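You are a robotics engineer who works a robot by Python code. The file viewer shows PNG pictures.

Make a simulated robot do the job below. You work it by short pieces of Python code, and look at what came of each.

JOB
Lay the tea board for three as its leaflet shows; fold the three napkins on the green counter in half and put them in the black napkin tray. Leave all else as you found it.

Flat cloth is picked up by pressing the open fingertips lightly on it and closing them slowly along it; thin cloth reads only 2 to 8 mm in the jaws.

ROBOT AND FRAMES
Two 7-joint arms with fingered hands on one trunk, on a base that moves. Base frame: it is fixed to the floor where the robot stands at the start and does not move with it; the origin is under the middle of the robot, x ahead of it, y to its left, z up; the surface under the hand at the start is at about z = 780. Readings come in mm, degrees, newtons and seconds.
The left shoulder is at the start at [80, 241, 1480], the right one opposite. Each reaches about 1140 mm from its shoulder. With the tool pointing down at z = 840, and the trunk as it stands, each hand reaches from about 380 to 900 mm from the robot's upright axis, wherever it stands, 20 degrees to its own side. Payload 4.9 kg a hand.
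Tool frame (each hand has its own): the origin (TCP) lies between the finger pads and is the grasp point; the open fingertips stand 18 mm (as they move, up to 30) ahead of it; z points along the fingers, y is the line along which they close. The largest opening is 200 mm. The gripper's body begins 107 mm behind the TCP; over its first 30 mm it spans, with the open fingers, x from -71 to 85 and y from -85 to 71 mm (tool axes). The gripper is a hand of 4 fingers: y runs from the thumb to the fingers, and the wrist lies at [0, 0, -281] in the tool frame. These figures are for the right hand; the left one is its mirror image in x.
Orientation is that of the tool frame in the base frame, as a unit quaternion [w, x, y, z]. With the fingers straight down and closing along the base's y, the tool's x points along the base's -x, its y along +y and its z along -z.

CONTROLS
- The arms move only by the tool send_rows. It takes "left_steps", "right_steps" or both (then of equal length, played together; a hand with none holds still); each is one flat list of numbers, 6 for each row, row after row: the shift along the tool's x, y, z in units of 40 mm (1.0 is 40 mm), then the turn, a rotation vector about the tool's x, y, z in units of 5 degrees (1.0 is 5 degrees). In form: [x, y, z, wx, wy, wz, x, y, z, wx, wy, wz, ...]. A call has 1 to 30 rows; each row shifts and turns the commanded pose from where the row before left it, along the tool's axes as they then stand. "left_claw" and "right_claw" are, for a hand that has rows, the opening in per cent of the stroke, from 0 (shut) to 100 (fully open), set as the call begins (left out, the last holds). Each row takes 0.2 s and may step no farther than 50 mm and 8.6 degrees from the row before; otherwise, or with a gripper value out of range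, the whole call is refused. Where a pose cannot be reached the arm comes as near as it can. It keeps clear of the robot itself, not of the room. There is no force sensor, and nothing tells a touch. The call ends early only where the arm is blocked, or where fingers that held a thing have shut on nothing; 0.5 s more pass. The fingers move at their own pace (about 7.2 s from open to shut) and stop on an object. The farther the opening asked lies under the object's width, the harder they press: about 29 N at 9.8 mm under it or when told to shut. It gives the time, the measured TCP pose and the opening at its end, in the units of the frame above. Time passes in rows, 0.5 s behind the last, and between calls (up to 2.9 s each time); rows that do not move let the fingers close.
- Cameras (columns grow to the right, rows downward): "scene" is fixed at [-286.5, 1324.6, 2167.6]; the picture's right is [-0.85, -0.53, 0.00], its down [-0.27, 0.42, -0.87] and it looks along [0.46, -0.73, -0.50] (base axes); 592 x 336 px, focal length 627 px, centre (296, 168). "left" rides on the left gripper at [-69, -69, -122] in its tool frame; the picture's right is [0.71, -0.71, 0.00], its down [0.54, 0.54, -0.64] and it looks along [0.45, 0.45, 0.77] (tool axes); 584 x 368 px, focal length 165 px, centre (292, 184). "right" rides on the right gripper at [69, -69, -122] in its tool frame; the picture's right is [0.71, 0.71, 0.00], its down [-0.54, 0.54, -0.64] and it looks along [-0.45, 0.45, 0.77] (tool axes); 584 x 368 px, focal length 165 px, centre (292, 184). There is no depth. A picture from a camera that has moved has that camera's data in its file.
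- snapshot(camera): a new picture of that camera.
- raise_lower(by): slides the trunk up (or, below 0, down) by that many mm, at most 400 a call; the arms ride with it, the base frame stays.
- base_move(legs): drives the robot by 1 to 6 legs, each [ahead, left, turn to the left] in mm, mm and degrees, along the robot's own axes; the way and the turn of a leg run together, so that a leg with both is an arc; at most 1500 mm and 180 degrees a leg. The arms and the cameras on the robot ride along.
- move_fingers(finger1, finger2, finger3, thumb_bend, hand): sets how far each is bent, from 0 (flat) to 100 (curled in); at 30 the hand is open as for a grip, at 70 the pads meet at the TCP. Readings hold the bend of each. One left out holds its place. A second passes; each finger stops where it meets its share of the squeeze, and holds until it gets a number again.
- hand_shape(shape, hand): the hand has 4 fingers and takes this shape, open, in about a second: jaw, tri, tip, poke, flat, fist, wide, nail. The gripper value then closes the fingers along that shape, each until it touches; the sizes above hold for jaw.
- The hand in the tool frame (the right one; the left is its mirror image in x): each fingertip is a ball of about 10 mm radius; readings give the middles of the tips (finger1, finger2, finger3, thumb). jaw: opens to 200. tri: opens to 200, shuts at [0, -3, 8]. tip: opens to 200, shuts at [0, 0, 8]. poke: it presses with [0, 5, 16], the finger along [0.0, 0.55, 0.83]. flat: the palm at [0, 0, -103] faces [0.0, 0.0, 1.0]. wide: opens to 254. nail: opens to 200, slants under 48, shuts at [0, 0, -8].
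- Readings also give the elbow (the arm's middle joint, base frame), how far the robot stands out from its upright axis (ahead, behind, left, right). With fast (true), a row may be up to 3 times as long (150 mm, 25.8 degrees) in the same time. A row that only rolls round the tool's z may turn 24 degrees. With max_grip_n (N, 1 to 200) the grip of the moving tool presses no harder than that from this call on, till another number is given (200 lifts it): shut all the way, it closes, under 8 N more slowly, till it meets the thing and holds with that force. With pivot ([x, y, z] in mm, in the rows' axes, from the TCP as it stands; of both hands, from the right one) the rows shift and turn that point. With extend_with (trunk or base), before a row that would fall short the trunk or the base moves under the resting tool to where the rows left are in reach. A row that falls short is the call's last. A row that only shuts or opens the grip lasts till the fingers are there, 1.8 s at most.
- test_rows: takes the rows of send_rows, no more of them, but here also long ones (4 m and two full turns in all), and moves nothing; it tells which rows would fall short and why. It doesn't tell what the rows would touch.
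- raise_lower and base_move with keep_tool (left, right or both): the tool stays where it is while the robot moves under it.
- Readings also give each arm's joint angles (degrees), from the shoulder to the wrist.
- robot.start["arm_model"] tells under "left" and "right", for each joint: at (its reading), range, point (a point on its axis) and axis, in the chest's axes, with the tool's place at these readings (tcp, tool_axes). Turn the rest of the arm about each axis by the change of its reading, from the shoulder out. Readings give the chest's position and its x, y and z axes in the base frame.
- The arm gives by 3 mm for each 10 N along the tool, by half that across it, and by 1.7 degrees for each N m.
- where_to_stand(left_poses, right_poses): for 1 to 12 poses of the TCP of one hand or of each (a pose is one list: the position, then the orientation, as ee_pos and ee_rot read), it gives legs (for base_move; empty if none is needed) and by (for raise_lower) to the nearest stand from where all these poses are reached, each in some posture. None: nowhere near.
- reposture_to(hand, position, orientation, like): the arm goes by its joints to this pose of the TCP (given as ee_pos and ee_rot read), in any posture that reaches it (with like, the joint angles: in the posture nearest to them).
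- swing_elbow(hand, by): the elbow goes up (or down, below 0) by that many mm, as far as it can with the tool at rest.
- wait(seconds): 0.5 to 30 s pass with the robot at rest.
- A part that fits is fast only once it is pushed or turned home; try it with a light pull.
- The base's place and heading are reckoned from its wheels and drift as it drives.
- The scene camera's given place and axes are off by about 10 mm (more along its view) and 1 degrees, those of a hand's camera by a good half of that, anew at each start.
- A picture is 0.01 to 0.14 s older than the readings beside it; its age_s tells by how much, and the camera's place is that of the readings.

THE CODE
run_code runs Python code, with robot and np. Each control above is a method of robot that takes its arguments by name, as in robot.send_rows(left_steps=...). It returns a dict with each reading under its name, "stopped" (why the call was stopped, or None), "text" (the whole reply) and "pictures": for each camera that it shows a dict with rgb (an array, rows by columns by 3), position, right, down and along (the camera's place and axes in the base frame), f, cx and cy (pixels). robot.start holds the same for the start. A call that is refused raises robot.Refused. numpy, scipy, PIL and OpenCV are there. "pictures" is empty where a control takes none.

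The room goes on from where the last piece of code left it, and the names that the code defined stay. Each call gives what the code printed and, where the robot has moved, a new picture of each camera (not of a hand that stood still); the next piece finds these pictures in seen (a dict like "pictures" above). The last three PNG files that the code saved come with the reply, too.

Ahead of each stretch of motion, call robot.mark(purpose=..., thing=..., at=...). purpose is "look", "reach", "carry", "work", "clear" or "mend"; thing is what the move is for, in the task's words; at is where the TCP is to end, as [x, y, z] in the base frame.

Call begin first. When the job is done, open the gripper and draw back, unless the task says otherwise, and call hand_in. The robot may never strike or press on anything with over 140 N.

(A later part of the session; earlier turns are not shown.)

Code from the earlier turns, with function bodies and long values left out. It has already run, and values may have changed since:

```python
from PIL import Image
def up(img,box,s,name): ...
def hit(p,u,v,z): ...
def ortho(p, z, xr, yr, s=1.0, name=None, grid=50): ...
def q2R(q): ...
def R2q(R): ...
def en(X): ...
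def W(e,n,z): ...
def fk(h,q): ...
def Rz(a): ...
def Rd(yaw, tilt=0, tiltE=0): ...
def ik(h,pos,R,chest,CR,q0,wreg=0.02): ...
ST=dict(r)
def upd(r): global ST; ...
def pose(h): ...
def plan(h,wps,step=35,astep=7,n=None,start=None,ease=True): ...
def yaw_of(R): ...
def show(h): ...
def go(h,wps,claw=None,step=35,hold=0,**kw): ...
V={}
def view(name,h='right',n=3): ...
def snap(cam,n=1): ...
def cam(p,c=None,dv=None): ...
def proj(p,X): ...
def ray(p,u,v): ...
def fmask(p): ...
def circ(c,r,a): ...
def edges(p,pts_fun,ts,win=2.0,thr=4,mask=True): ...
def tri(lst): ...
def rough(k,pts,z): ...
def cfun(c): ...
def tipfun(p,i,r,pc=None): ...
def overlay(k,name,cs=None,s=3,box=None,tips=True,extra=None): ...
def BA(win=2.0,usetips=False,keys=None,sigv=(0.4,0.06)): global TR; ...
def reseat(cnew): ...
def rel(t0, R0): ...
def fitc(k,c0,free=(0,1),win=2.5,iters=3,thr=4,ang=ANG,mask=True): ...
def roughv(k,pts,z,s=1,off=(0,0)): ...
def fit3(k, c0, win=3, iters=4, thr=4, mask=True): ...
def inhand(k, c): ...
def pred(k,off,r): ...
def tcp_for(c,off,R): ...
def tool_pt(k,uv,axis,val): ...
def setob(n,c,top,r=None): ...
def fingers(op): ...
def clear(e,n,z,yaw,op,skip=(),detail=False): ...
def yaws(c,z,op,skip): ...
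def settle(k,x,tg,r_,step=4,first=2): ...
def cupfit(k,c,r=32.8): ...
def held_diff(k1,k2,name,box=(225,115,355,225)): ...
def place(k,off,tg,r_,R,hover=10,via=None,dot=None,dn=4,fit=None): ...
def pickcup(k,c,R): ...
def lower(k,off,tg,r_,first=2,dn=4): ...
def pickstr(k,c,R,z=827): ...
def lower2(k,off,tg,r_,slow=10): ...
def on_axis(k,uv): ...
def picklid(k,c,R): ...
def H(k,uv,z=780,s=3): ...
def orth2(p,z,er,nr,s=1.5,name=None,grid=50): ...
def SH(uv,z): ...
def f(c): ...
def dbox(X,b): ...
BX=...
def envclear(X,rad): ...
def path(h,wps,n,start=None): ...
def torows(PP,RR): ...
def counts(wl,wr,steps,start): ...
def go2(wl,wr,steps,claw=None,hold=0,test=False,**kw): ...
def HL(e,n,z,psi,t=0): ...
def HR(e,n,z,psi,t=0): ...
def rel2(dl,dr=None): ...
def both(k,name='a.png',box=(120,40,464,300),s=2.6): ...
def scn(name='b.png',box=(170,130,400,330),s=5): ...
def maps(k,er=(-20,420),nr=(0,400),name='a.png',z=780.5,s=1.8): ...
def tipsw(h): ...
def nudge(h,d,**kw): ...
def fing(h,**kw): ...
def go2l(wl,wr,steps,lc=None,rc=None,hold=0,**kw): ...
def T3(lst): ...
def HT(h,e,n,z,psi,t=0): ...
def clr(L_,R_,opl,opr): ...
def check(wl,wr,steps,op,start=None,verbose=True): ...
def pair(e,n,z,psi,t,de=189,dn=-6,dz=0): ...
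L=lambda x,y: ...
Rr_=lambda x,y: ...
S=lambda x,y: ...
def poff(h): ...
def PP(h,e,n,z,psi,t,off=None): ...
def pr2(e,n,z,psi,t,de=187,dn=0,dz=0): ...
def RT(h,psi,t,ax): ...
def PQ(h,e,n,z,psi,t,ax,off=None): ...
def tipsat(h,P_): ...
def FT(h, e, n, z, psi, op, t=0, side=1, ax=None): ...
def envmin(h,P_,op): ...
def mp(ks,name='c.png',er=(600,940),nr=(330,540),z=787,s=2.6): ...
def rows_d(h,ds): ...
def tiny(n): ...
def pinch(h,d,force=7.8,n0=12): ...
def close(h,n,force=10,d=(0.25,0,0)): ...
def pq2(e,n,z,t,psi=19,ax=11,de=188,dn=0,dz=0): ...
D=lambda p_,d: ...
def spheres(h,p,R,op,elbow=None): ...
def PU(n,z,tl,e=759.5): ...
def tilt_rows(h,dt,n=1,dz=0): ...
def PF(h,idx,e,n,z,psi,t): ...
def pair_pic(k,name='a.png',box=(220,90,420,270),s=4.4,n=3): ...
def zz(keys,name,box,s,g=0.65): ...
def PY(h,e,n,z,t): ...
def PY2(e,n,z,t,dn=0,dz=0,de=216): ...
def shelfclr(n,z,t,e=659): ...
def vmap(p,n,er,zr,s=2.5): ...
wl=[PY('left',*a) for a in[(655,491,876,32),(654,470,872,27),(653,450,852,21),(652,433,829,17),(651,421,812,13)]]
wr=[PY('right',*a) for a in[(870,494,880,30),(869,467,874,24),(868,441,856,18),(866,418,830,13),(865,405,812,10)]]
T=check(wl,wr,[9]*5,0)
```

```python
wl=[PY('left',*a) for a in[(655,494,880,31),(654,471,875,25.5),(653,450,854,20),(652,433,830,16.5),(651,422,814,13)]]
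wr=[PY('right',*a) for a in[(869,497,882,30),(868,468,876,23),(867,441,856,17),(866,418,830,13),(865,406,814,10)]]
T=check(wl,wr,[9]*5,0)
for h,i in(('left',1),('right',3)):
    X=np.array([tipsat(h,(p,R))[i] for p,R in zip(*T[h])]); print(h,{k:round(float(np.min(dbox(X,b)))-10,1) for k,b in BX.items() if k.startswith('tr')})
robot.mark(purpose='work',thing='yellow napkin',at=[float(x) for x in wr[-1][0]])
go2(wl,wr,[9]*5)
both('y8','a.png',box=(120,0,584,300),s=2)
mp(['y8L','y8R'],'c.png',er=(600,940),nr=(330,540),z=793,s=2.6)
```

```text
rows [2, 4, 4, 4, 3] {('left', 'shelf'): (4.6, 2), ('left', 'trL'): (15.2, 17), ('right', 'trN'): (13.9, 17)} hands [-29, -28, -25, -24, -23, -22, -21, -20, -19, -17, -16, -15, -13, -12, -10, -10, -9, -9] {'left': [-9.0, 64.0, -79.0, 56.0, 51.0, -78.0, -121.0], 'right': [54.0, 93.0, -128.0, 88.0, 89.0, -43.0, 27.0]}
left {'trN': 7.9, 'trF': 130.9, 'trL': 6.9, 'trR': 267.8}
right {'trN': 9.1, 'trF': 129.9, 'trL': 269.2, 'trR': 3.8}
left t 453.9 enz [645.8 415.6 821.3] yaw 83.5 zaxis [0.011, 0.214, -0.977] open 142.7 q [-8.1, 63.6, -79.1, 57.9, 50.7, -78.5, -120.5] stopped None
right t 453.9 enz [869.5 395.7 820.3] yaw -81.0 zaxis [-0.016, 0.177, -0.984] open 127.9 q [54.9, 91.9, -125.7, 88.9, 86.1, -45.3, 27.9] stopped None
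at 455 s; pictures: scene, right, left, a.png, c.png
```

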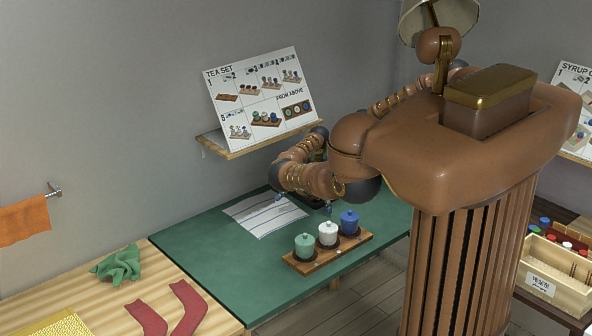

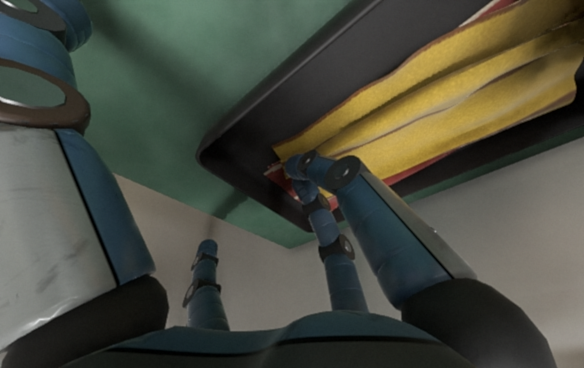

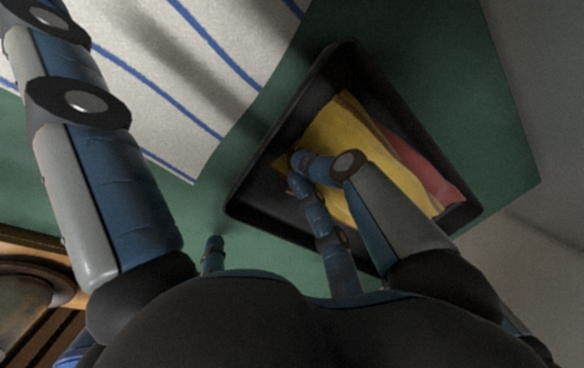

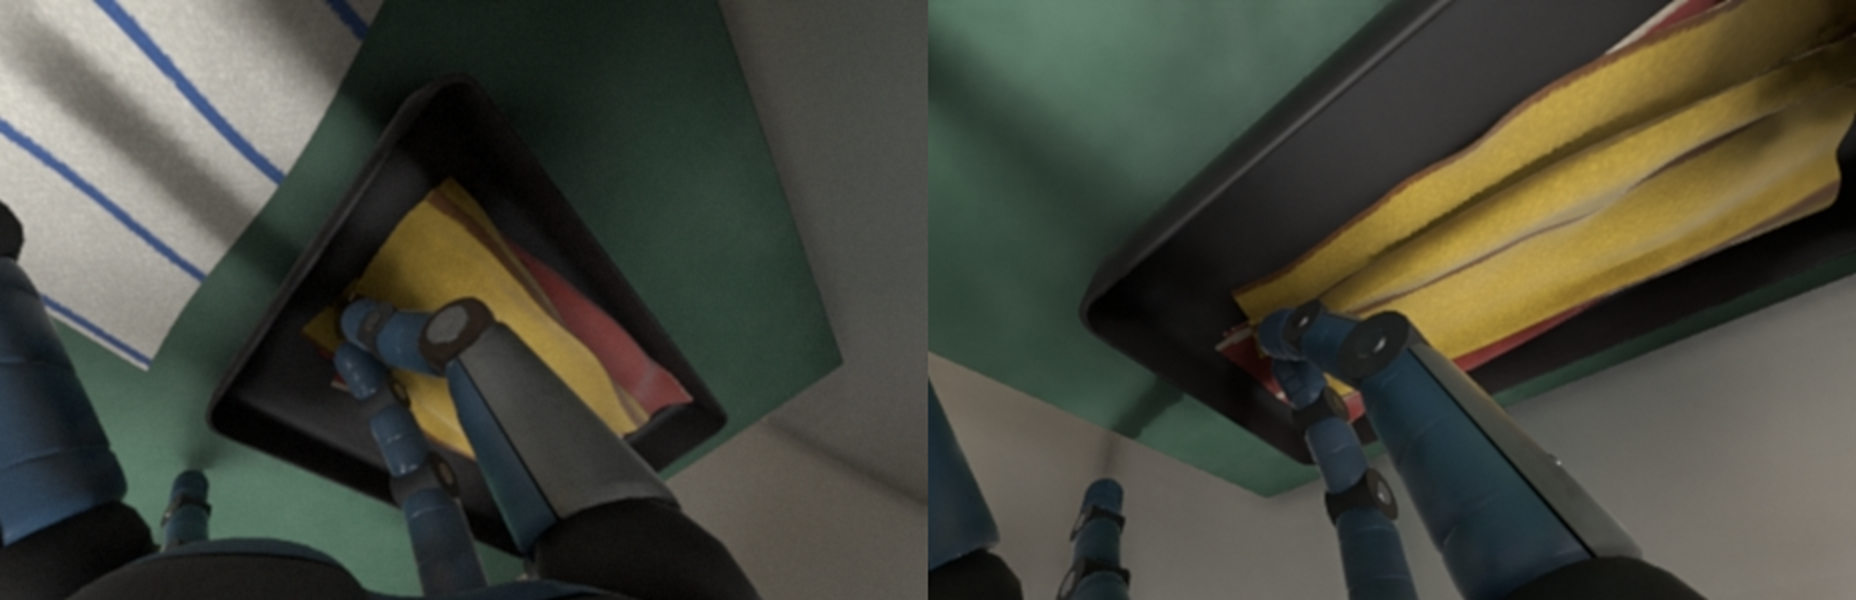

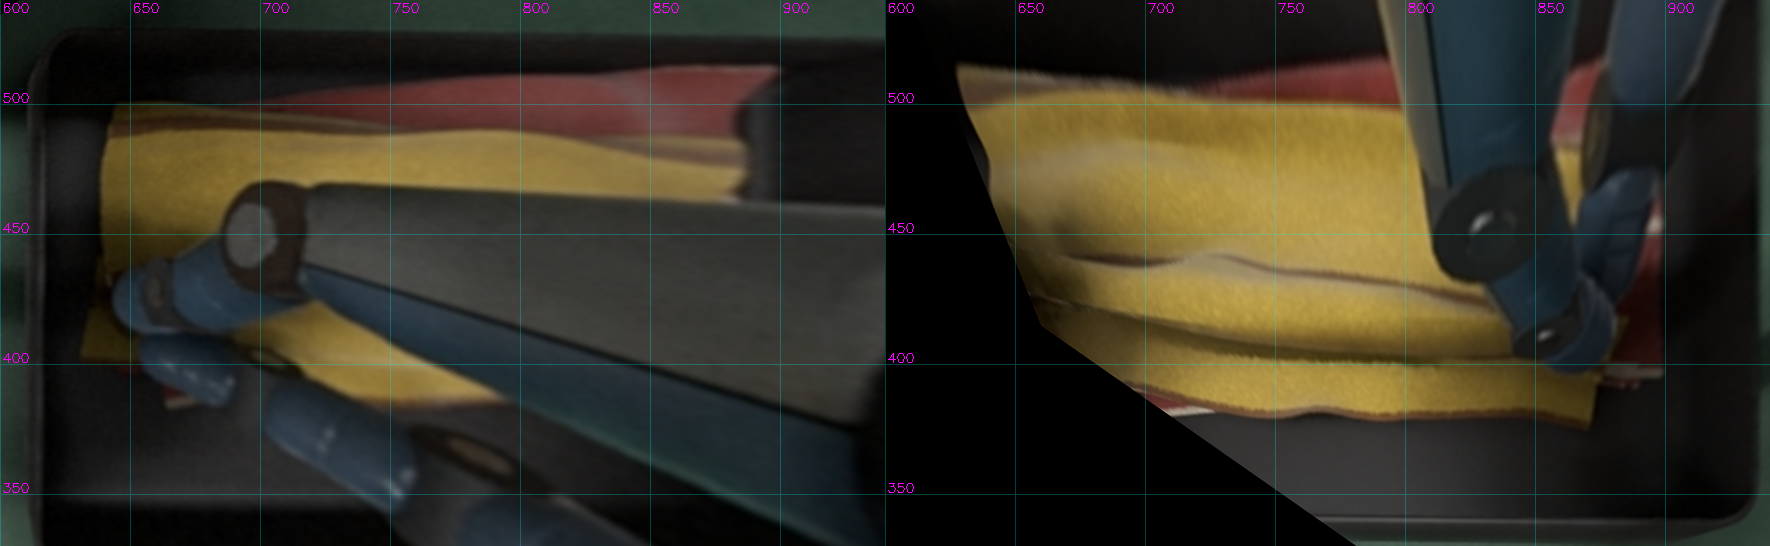

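```python
wl=[PY('left',*a) for a in[(651,436,822,17),(652,450,838,21)]]
wr=[PY('right',*a) for a in[(866,421,822,13),(867,437,838,17)]]
T=check(wl,wr,[8]*2,0)
for h,i in(('left',1),('right',3)):
    X=np.array([tipsat(h,(p,R))[i] for p,R in zip(*T[h])]); print(h,X[:,2].min(),{k:round(float(np.min(dbox(X,b)))-10,1) for k,b in BX.items() if k.startswith('tr')})
robot.mark(purpose='mend',thing='yellow napkin',at=[float(x) for x in wr[-1][0]])
go2(wl,wr,[8]*2)
both('y9','a.png',box=(120,0,584,300),s=2)
mp(['y9L','y9R'],'c.png',er=(600,940),nr=(330,540),z=793,s=2.6)
```

```text
rows [3, 3] {('left', 'shelf'): (16.5, 0), ('left', 'trL'): (15.6, 0), ('right', 'trN'): (13.6, 0)} hands [-9, -9, -10, -11, -11, -12, -13] {'left': [-8.0, 65.0, -81.0, 60.0, 45.0, -76.0, -117.0], 'right': [56.0, 92.0, -125.0, 89.0, 81.0, -40.0, 31.0]}
left 797.9049376924683 {'trN': 15.9, 'trF': 198.9, 'trL': 18.7, 'trR': 273.8}
right 807.5397909677284 {'trN': 37.7, 'trF': 220.6, 'trL': 271.0, 'trR': 41.0}
left t 456.3 enz [647.  443.6 843.8] yaw 83.0 zaxis [0.024, 0.351, -0.936] open 142.7 q [-6.4, 64.4, -81.1, 61.9, 44.3, -76.2, -117.0] stopped None
right t 456.3 enz [872.  425.8 844.3] yaw -81.0 zaxis [-0.022, 0.303, -0.953] open 128.3 q [56.1, 93.4, -125.1, 90.7, 80.2, -39.9, 32.6] stopped None
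at 459 s; pictures: scene, right, left, a.png, c.png
```

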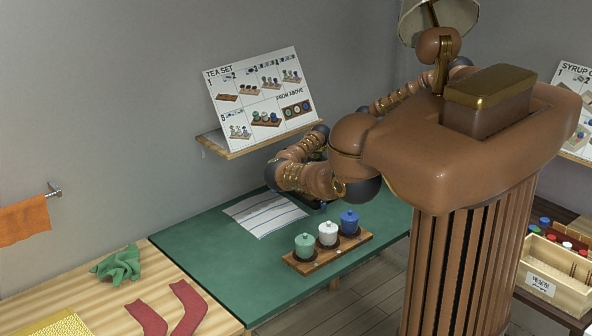

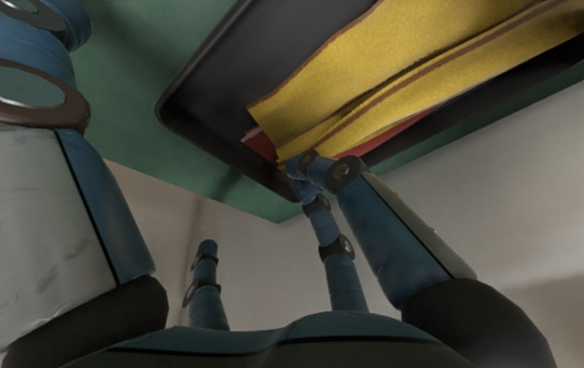

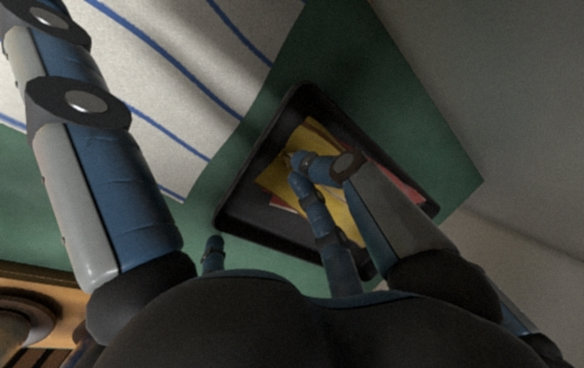

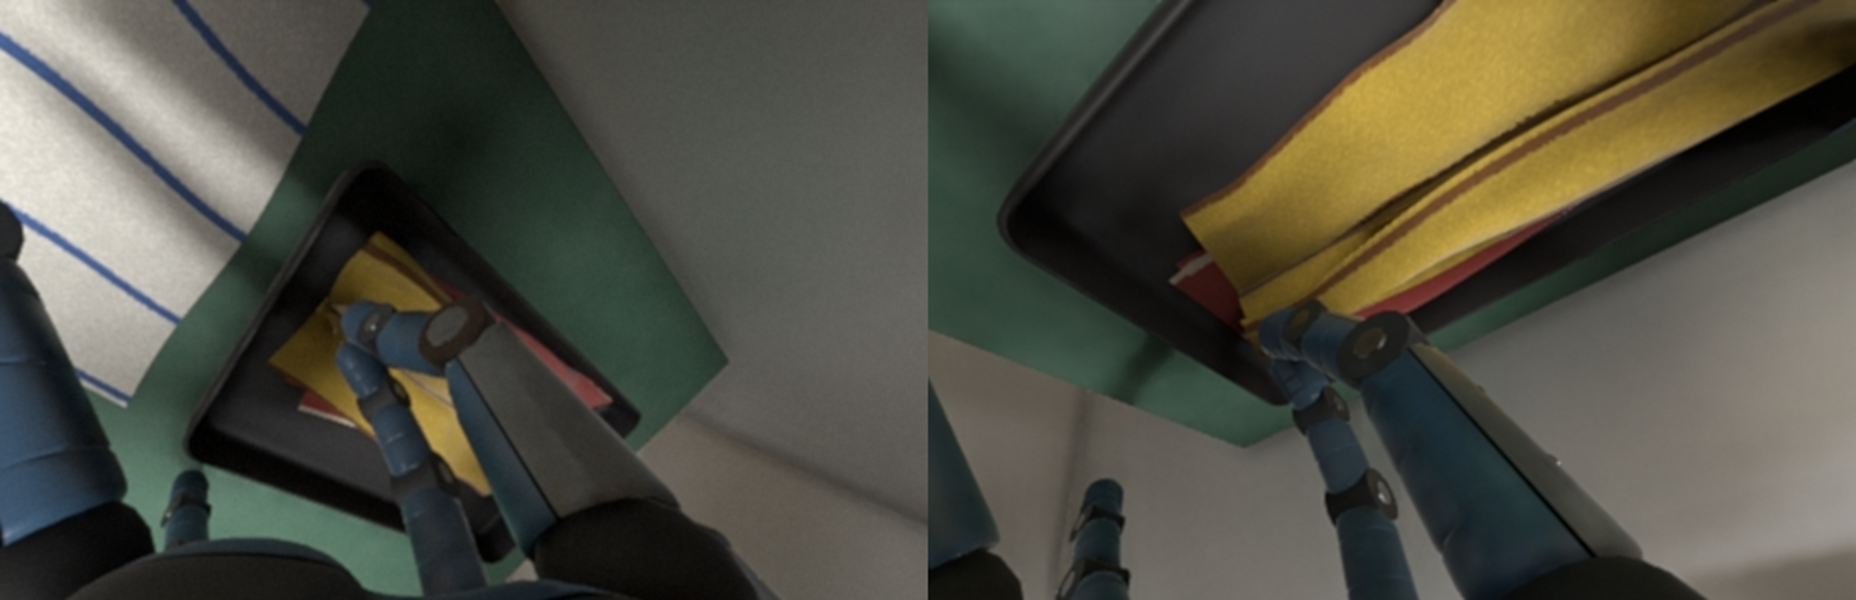

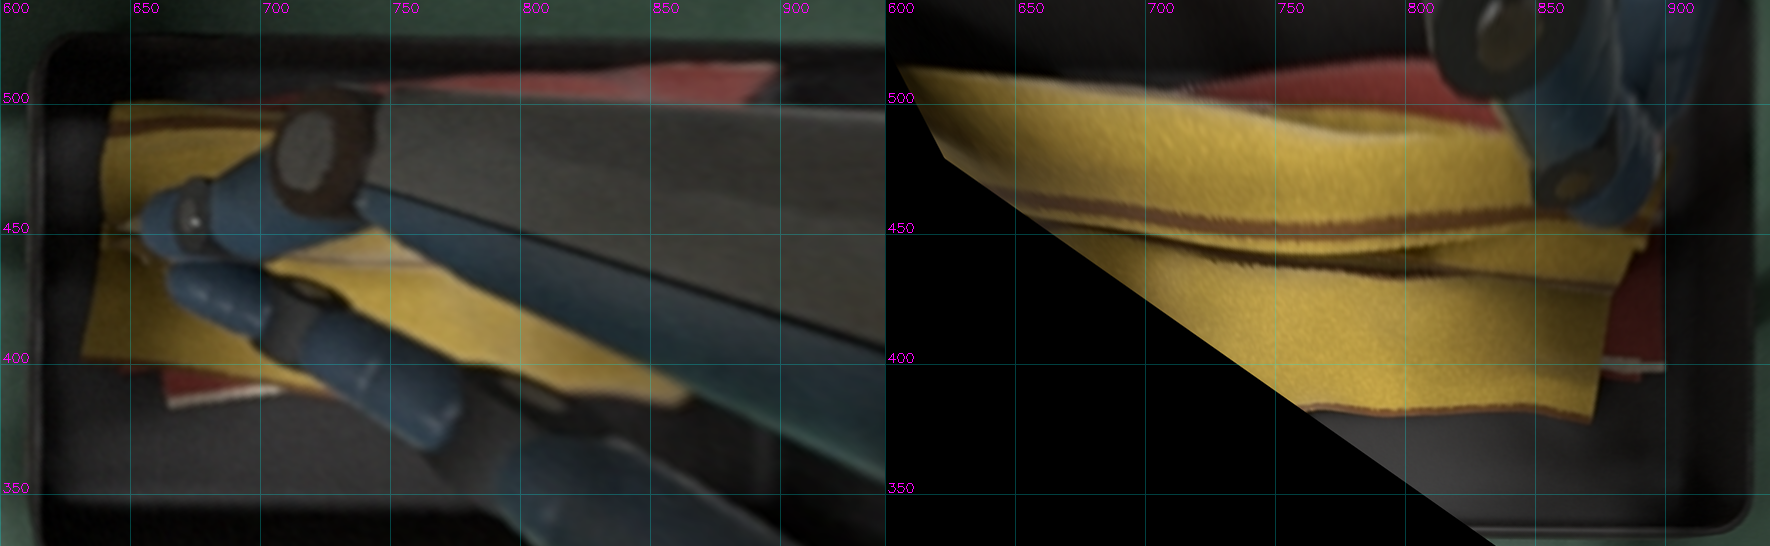

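```python
wl=[PY('left',*a) for a in[(653,458,872,28),(654,450,900,37),(655,424,932,47),(656,400,968,48),(657,366,1000,45)]]
wr=[PY('right',*a) for a in[(868,456,876,26),(869,456,906,37),(870,434,940,47),(871,412,976,48),(871,381,1008,45)]]
T=check(wl,wr,[15]*5,0)
for h,i in(('left',1),('right',3)):
    X=np.array([tipsat(h,(p,R))[i] for p,R in zip(*T[h])]); print(h,X[:,2].min(),{k:round(float(np.min(dbox(X,b)))-10,1) for k,b in BX.items() if k.startswith('tr')})
robot.mark(purpose='mend',thing='yellow napkin',at=[float(x) for x in wr[-1][0]])
go2(wl,wr,[15]*5)
fing('left',finger2=56); fing('right',thumb_bend=56)
print(ST['left_fingertips'],ST['right_fingertips'])
both('y10','a.png',box=(120,0,584,300),s=2)
mp(['y10L'],'c.png',er=(600,940),nr=(320,540),z=789,s=3)
Image.fromarray(vmap(cam(V['y10R']),383,(620,930),(770,1060),3)).save('b.png')
```

```text
rows [3, 2, 3, 3, 4] {('left', 'shelf'): (13.3, 7)} hands [-13, -16, -19, -23, -26, -28, -29, -29, -28, -27, -27, -27, -26, -26, -25, -25] {'left': [-1.0, 68.0, -88.0, 97.0, 23.0, -97.0, -96.0], 'right': [82.0, 91.0, -111.0, 122.0, 36.0, -42.0, 57.0]}
left 804.1185400628628 {'trN': 7.7, 'trF': 185.1, 'trL': 12.2, 'trR': 271.5}
right 813.3641604082756 {'trN': 15.4, 'trF': 185.4, 'trL': 269.5, 'trR': 20.0}
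left t 463.2 enz [ 651.5  356.8 1002.8] yaw 84.4 zaxis [0.016, 0.706, -0.708] open 142.7 q [0.1, 68.6, -88.4, 98.1, 23.6, -96.7, -95.4] stopped None
right t 463.2 enz [ 876.3  369.4 1006.8] yaw -82.8 zaxis [-0.02, 0.711, -0.703] open 128.3 q [81.1, 94.0, -113.0, 122.6, 34.6, -40.9, 61.5] stopped None
left [[0.1, 123.0, 0.8], [0.3, -11.7, 9.2]] [0.0, 22.0, 69.0, 70.0] z 1002.9 None
right [[-0.7, 16.8, 10.3], [0.1, -105.8, 7.5]] [70.0, 66.0, 2.0, 35.0] z 1007.1 None
[[-154.1, 0.1, -21.5], [0.1, 91.2, 12.8], [11.0, 3.7, 8.0], [0.3, -11.7, 9.2]] [[7.6, 0.3, 8.1], [-0.7, 16.8, 10.3], [-140.0, -0.4, -10.0], [0.1, -105.8, 7.5]]
at 466 s; pictures: scene, right, left, a.png, c.png, b.png
```

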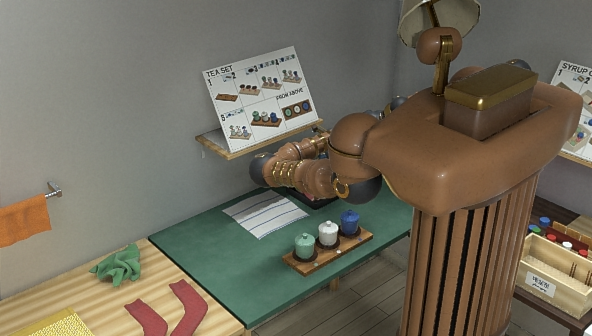

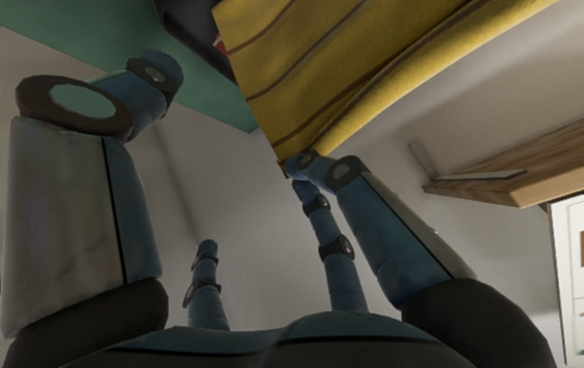

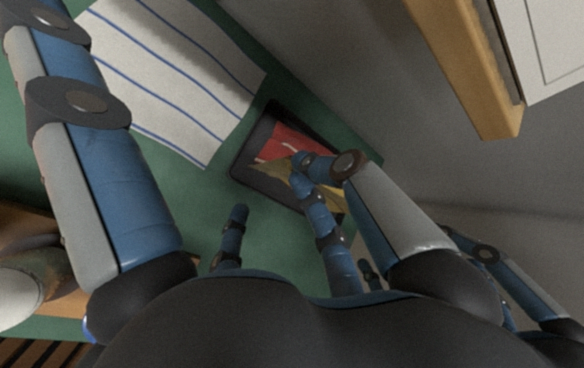

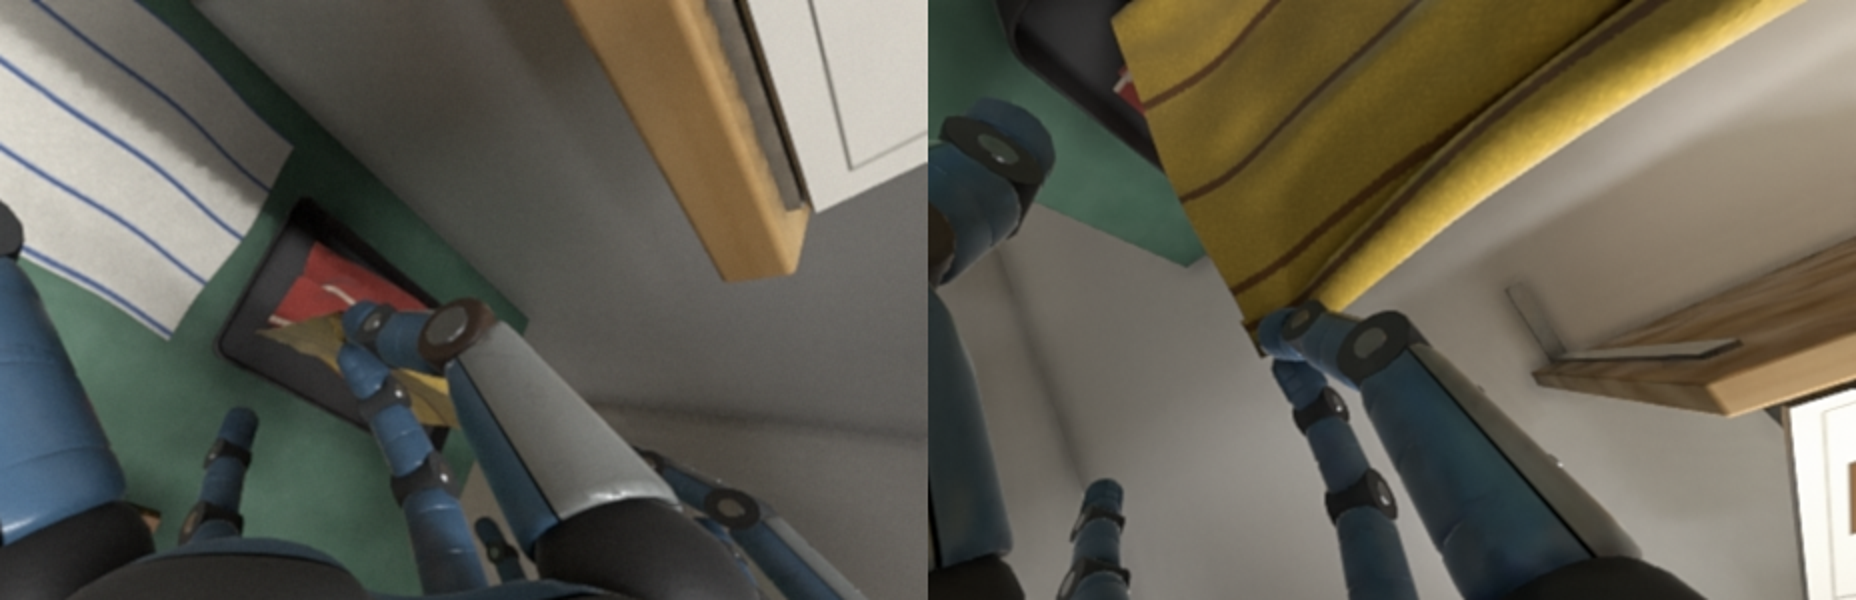

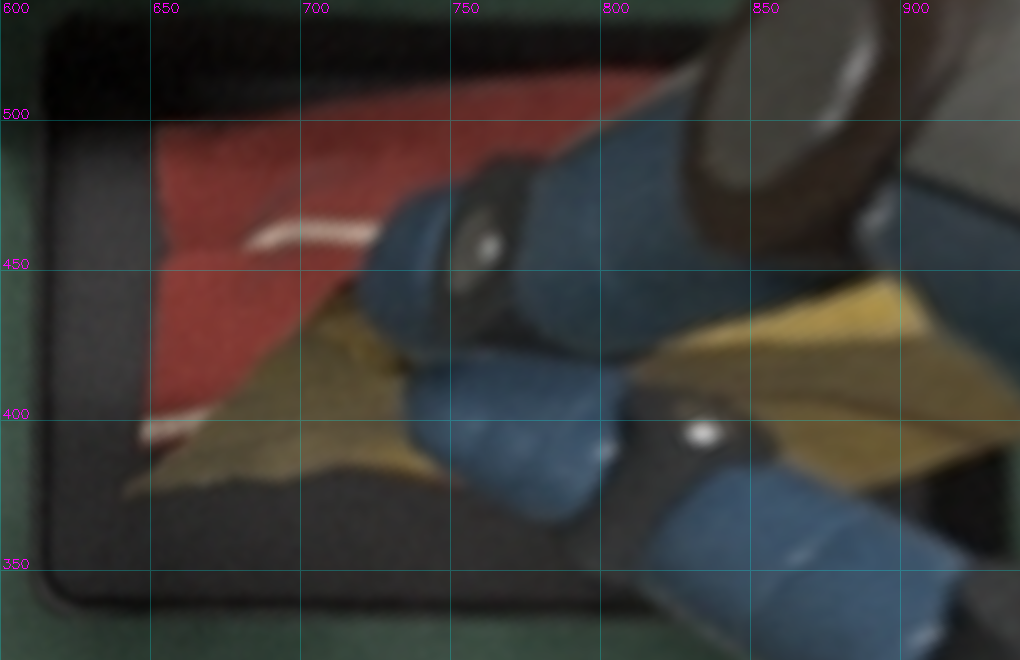

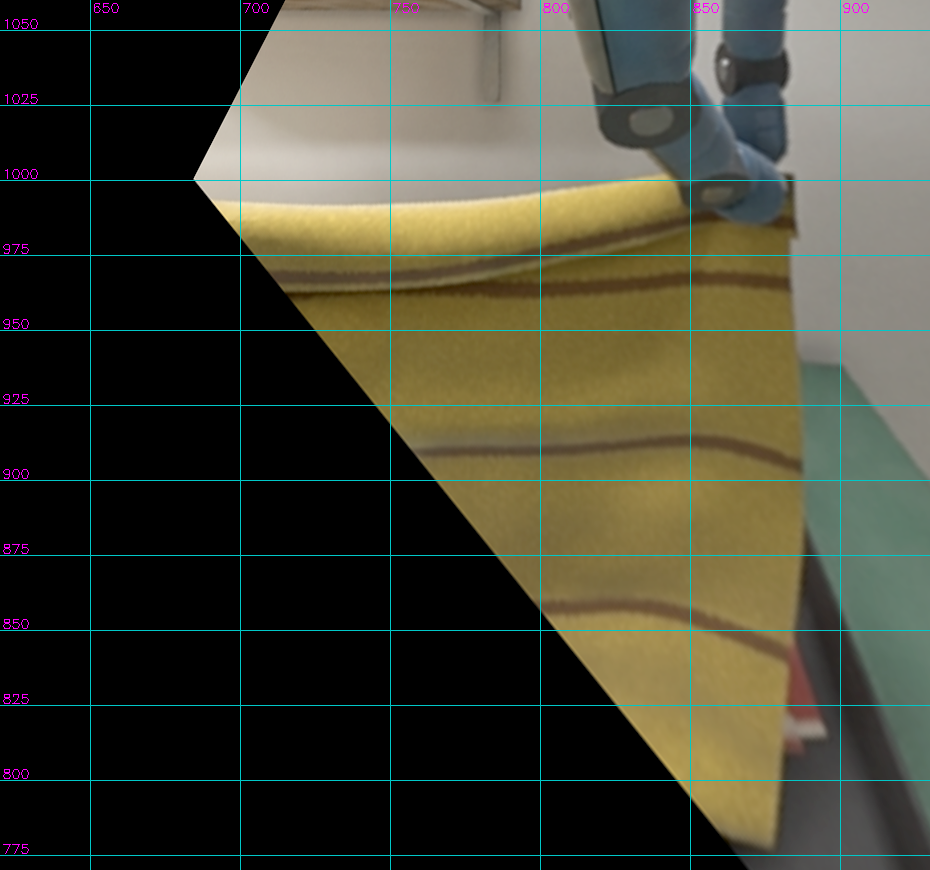

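```python
wl=[PY('left',*a) for a in[(658,390,978,48),(659,413,955,50),(659,434,932,50),(659,462,905,44),(659,484,882,38),(659,499,864,35)]]
wr=[PY('right',*a) for a in[(872,405,986,48),(873,427,963,50),(873,447,940,50),(873,472,914,44),(874,492,891,38),(874,505,872,34)]]
T=check(wl,wr,[12]*6,0)
robot.mark(purpose='carry',thing='yellow napkin',at=[float(x) for x in wr[-1][0]])
go2(wl[:2],wr[:2],[12]*2)
print(ST['left_fingertips'],ST['right_fingertips'])
if abs(ST['left_fingertips'][1][1])<50 and abs(ST['right_fingertips'][3][1])<50:
    go2(wl[2:],wr[2:],[12]*4)
print(tipsw('left'),tipsw('right'))
both('y11','a.png',box=(120,0,584,300),s=2)
mp(['y11L','y11R'],'c.png',er=(600,940),nr=(330,540),z=790,s=2.6)
```

```text
rows [3, 3, 3, 4, 3, 2] {('left', 'shelf'): (14.8, 11)} hands [-23, -24, -24, -25, -25, -25, -26, -26, -26, -26, -27, -27, -27, -27, -28, -28, -29, -29, -29] {'left': [-8.0, 66.0, -86.0, 61.0, 33.0, -71.0, -110.0], 'right': [58.0, 91.0, -123.0, 90.0, 57.0, -30.0, 48.0]}
left t 468.0 enz [654.3 404.4 956.8] yaw 85.1 zaxis [0.012, 0.763, -0.646] open 142.7 q [-0.8, 67.0, -92.1, 90.0, 17.0, -89.0, -94.5] stopped None
right t 468.0 enz [877.1 414.5 961.1] yaw -82.9 zaxis [-0.029, 0.768, -0.64] open 31.6 q [78.9, 84.8, -114.0, 115.0, 24.5, -38.6, 61.6] stopped None
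[[-154.1, 0.1, -21.5], [0.3, 56.2, 15.2], [11.0, 3.7, 8.0], [0.3, -11.7, 9.2]] [[7.6, 0.3, 8.1], [-0.7, 16.8, 10.3], [-140.0, -0.4, -10.0], [0.5, -46.3, 9.1]]
[[501.1 401.1 983.5]
 [648.1 380.  904.3]
 [664.9 407.2 947.9]
 [656.1 418.9 959.7]] [[ 869.4  419.9  955.4]
 [ 874.9  433.   967.4]
 [1015.7  423.6  981.5]
 [ 883.6  392.3  920. ]]
at 469 s; pictures: scene, right, left, a.png, c.png
```

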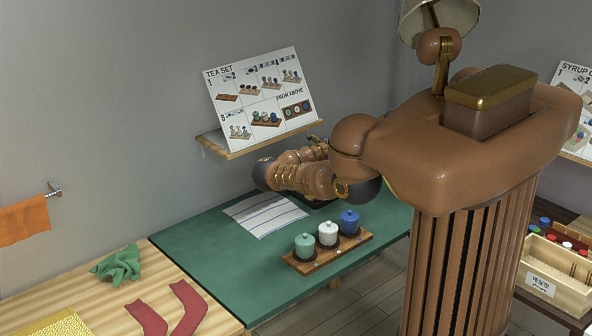

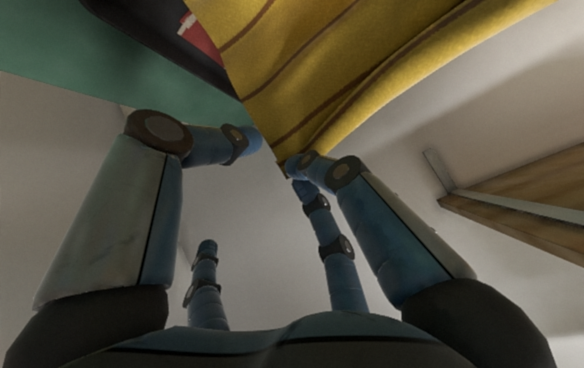

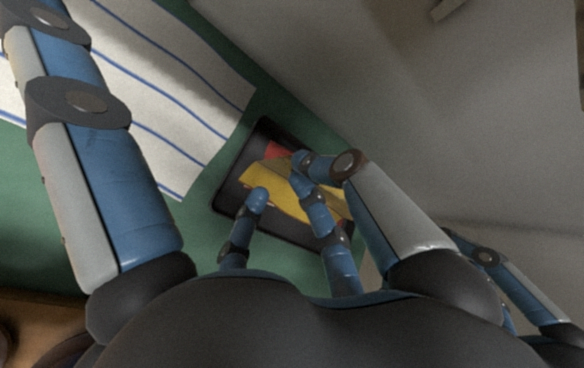

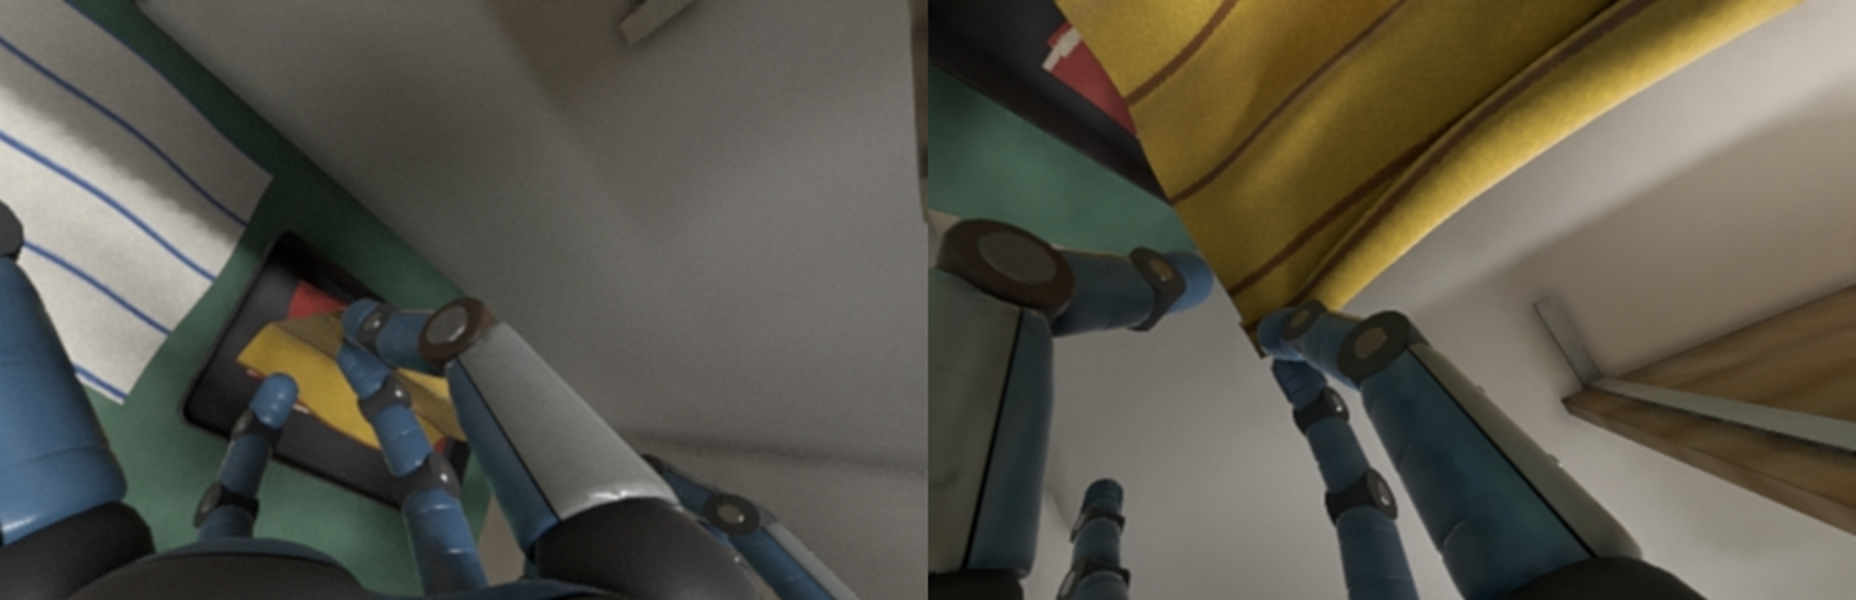

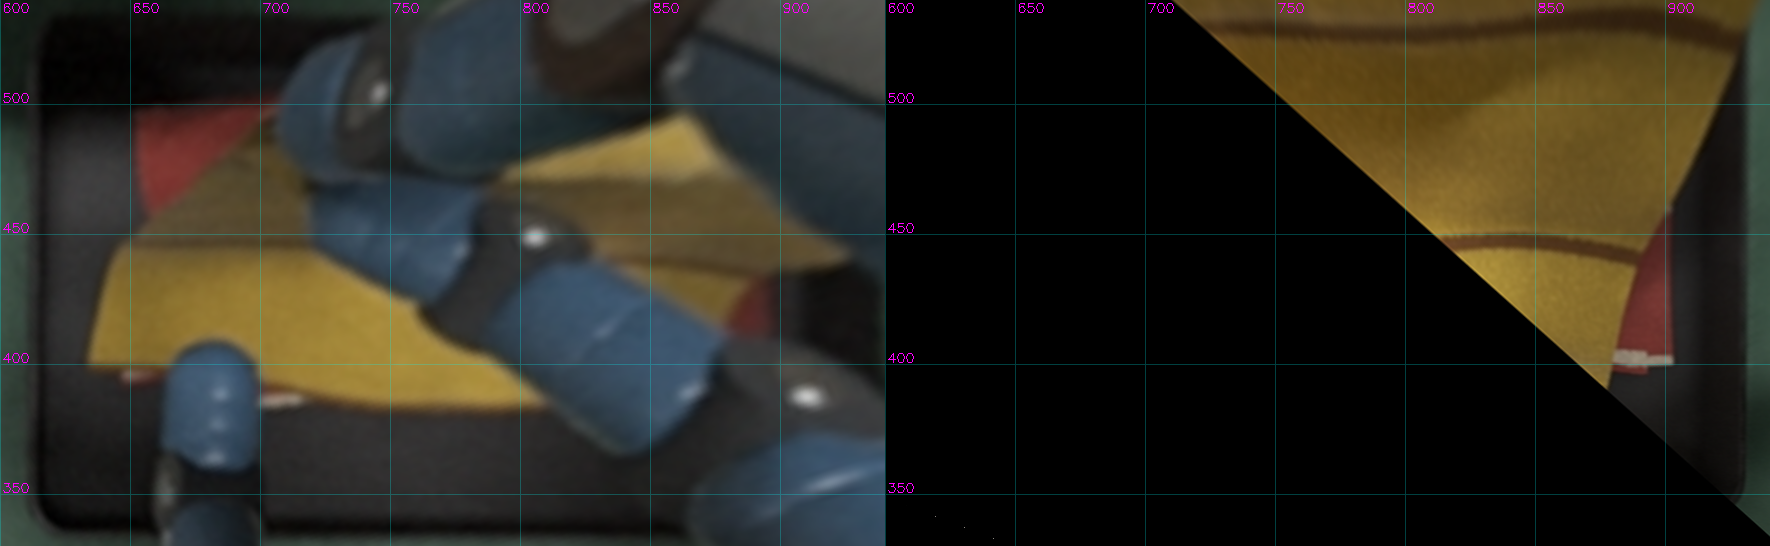

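```python
wl=[PY('left',*a) for a in[(658,385,985,47),(659,353,1012,45)]]
wr=[PY('right',*a) for a in[(872,395,998,47),(873,363,1028,45)]]
T=check(wl,wr,[14]*2,0)
robot.mark(purpose='mend',thing='yellow napkin',at=[float(x) for x in wr[-1][0]])
go2(wl,wr,[14]*2)
print(ST['left_fingertips'],ST['right_fingertips'])
both('y12','a.png',box=(120,0,584,300),s=2)
mp(['y12L'],'c.png',er=(600,940),nr=(320,540),z=795,s=3)
Image.fromarray(vmap(cam(V['y12R']),367,(620,930),(770,1060),3)).save('b.png')
```

```text
rows [4, 4] {('left', 'shelf'): (23.5, 3)} hands [-26, -25, -25, -25, -25, -25, -24, -24, -23] {'left': [-1.0, 69.0, -87.0, 99.0, 24.0, -99.0, -95.0], 'right': [83.0, 97.0, -112.0, 125.0, 36.0, -40.0, 61.0]}
left t 471.0 enz [ 652.4  344.3 1015.5] yaw 84.2 zaxis [0.024, 0.702, -0.712] open 142.7 q [0.0, 68.6, -87.4, 100.1, 24.1, -98.6, -95.2] stopped None
right t 471.0 enz [ 877.9  351.  1028.5] yaw -83.2 zaxis [-0.012, 0.72, -0.694] open 30.4 q [83.5, 96.3, -112.3, 126.3, 34.2, -41.5, 63.3] stopped None
[[-154.1, 0.1, -21.5], [0.9, 44.9, 8.4], [11.0, 3.7, 8.0], [0.3, -11.7, 9.2]] [[7.6, 0.3, 8.1], [-0.7, 16.8, 10.3], [-140.0, -0.4, -10.0], [0.3, -44.3, 8.4]]
at 472 s; pictures: scene, right, left, a.png, c.png, b.png
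```

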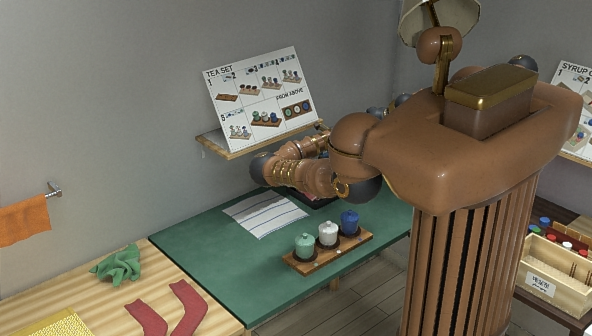

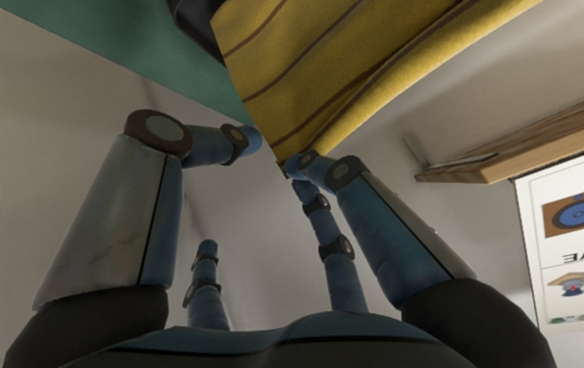

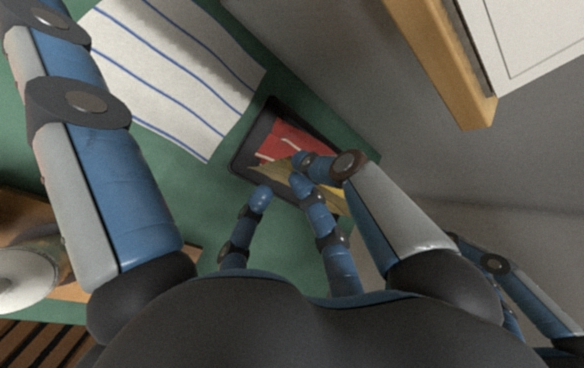

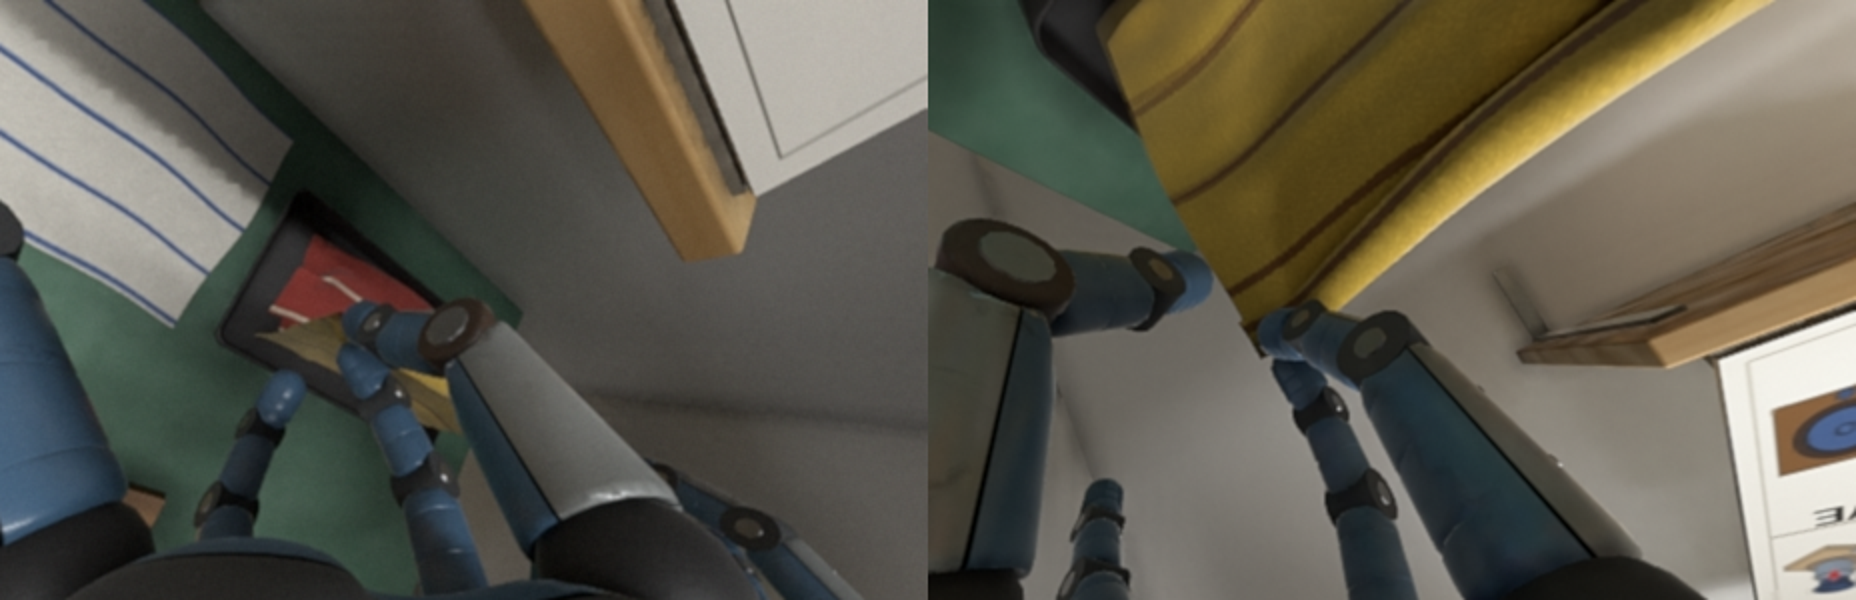

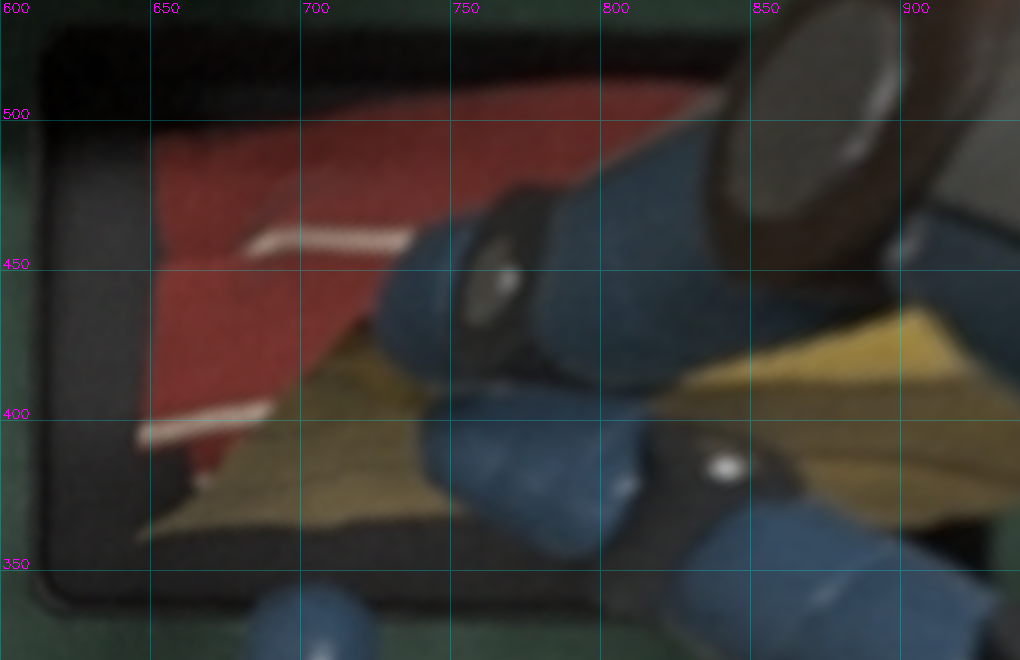

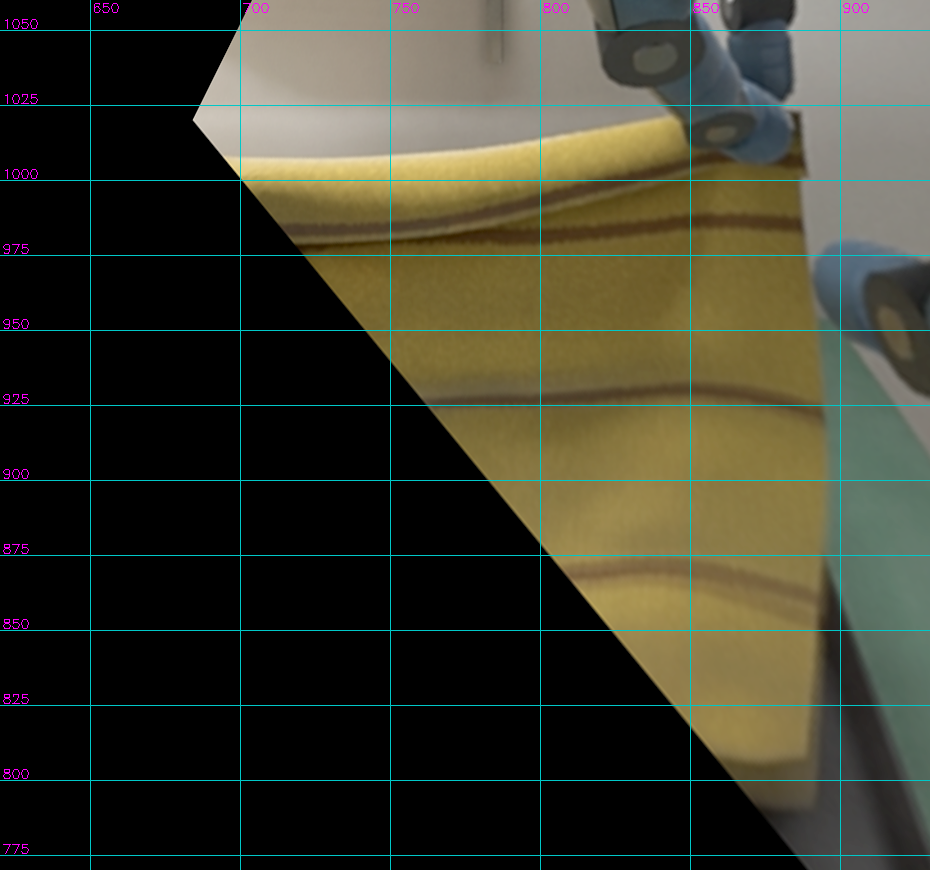

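```python
wl=[PY('left',*a) for a in[(659,356,1000,45),(659,374,984,46),(659,400,958,48),(659,426,932,48),(659,454,904,42),(659,478,880,36),(659,494,860,33)]]
wr=[PY('right',*a) for a in[(873,364,1015,45),(873,381,999,46),(873,406,973,48),(873,431,947,48),(873,458,919,42),(873,482,895,36),(873,497,873,33)]]
T=check(wl,wr,[12]*7,0)
robot.mark(purpose='carry',thing='yellow napkin',at=[float(x) for x in wr[-1][0]])
go2(wl,wr,[12]*7)
print(tipsw('left'),tipsw('right'))
both('y13','a.png',box=(120,0,584,300),s=2)
mp(['y13L','y13R'],'c.png',er=(600,940),nr=(330,540),z=790,s=2.6)
```

```text
rows [2, 3, 4, 4, 4, 3, 3] {('left', 'shelf'): (15.0, 15)} hands [-23, -24, -25, -25, -25, -26, -26, -26, -26, -26, -26, -26, -27, -27, -27, -27, -28, -29, -29, -30, -30, -30, -30, -29] {'left': [-8.0, 66.0, -84.0, 60.0, 35.0, -71.0, -112.0], 'right': [58.0, 92.0, -125.0, 91.0, 59.0, -30.0, 48.0]}
left t 477.3 enz [653.9 487.4 865. ] yaw 84.0 zaxis [0.016, 0.546, -0.838] open 142.7 q [-6.8, 66.1, -85.0, 62.5, 34.3, -72.1, -110.3] stopped None
right t 477.3 enz [878.3 484.  874.5] yaw -81.5 zaxis [-0.025, 0.546, -0.837] open 30.0 q [58.2, 92.9, -124.3, 92.3, 58.2, -30.4, 49.0] stopped None
[[500.5 491.7 890.5]
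 [649.8 454.6 833.5]
 [664.5 487.6 855.7]
 [655.7 502.1 863.6]] [[ 870.6  487.6  867.4]
 [ 876.1  503.6  875. ]
 [1016.8  498.8  891.9]
 [ 884.9  452.   843.4]]
at 479 s; pictures: scene, right, left, a.png, c.png
```

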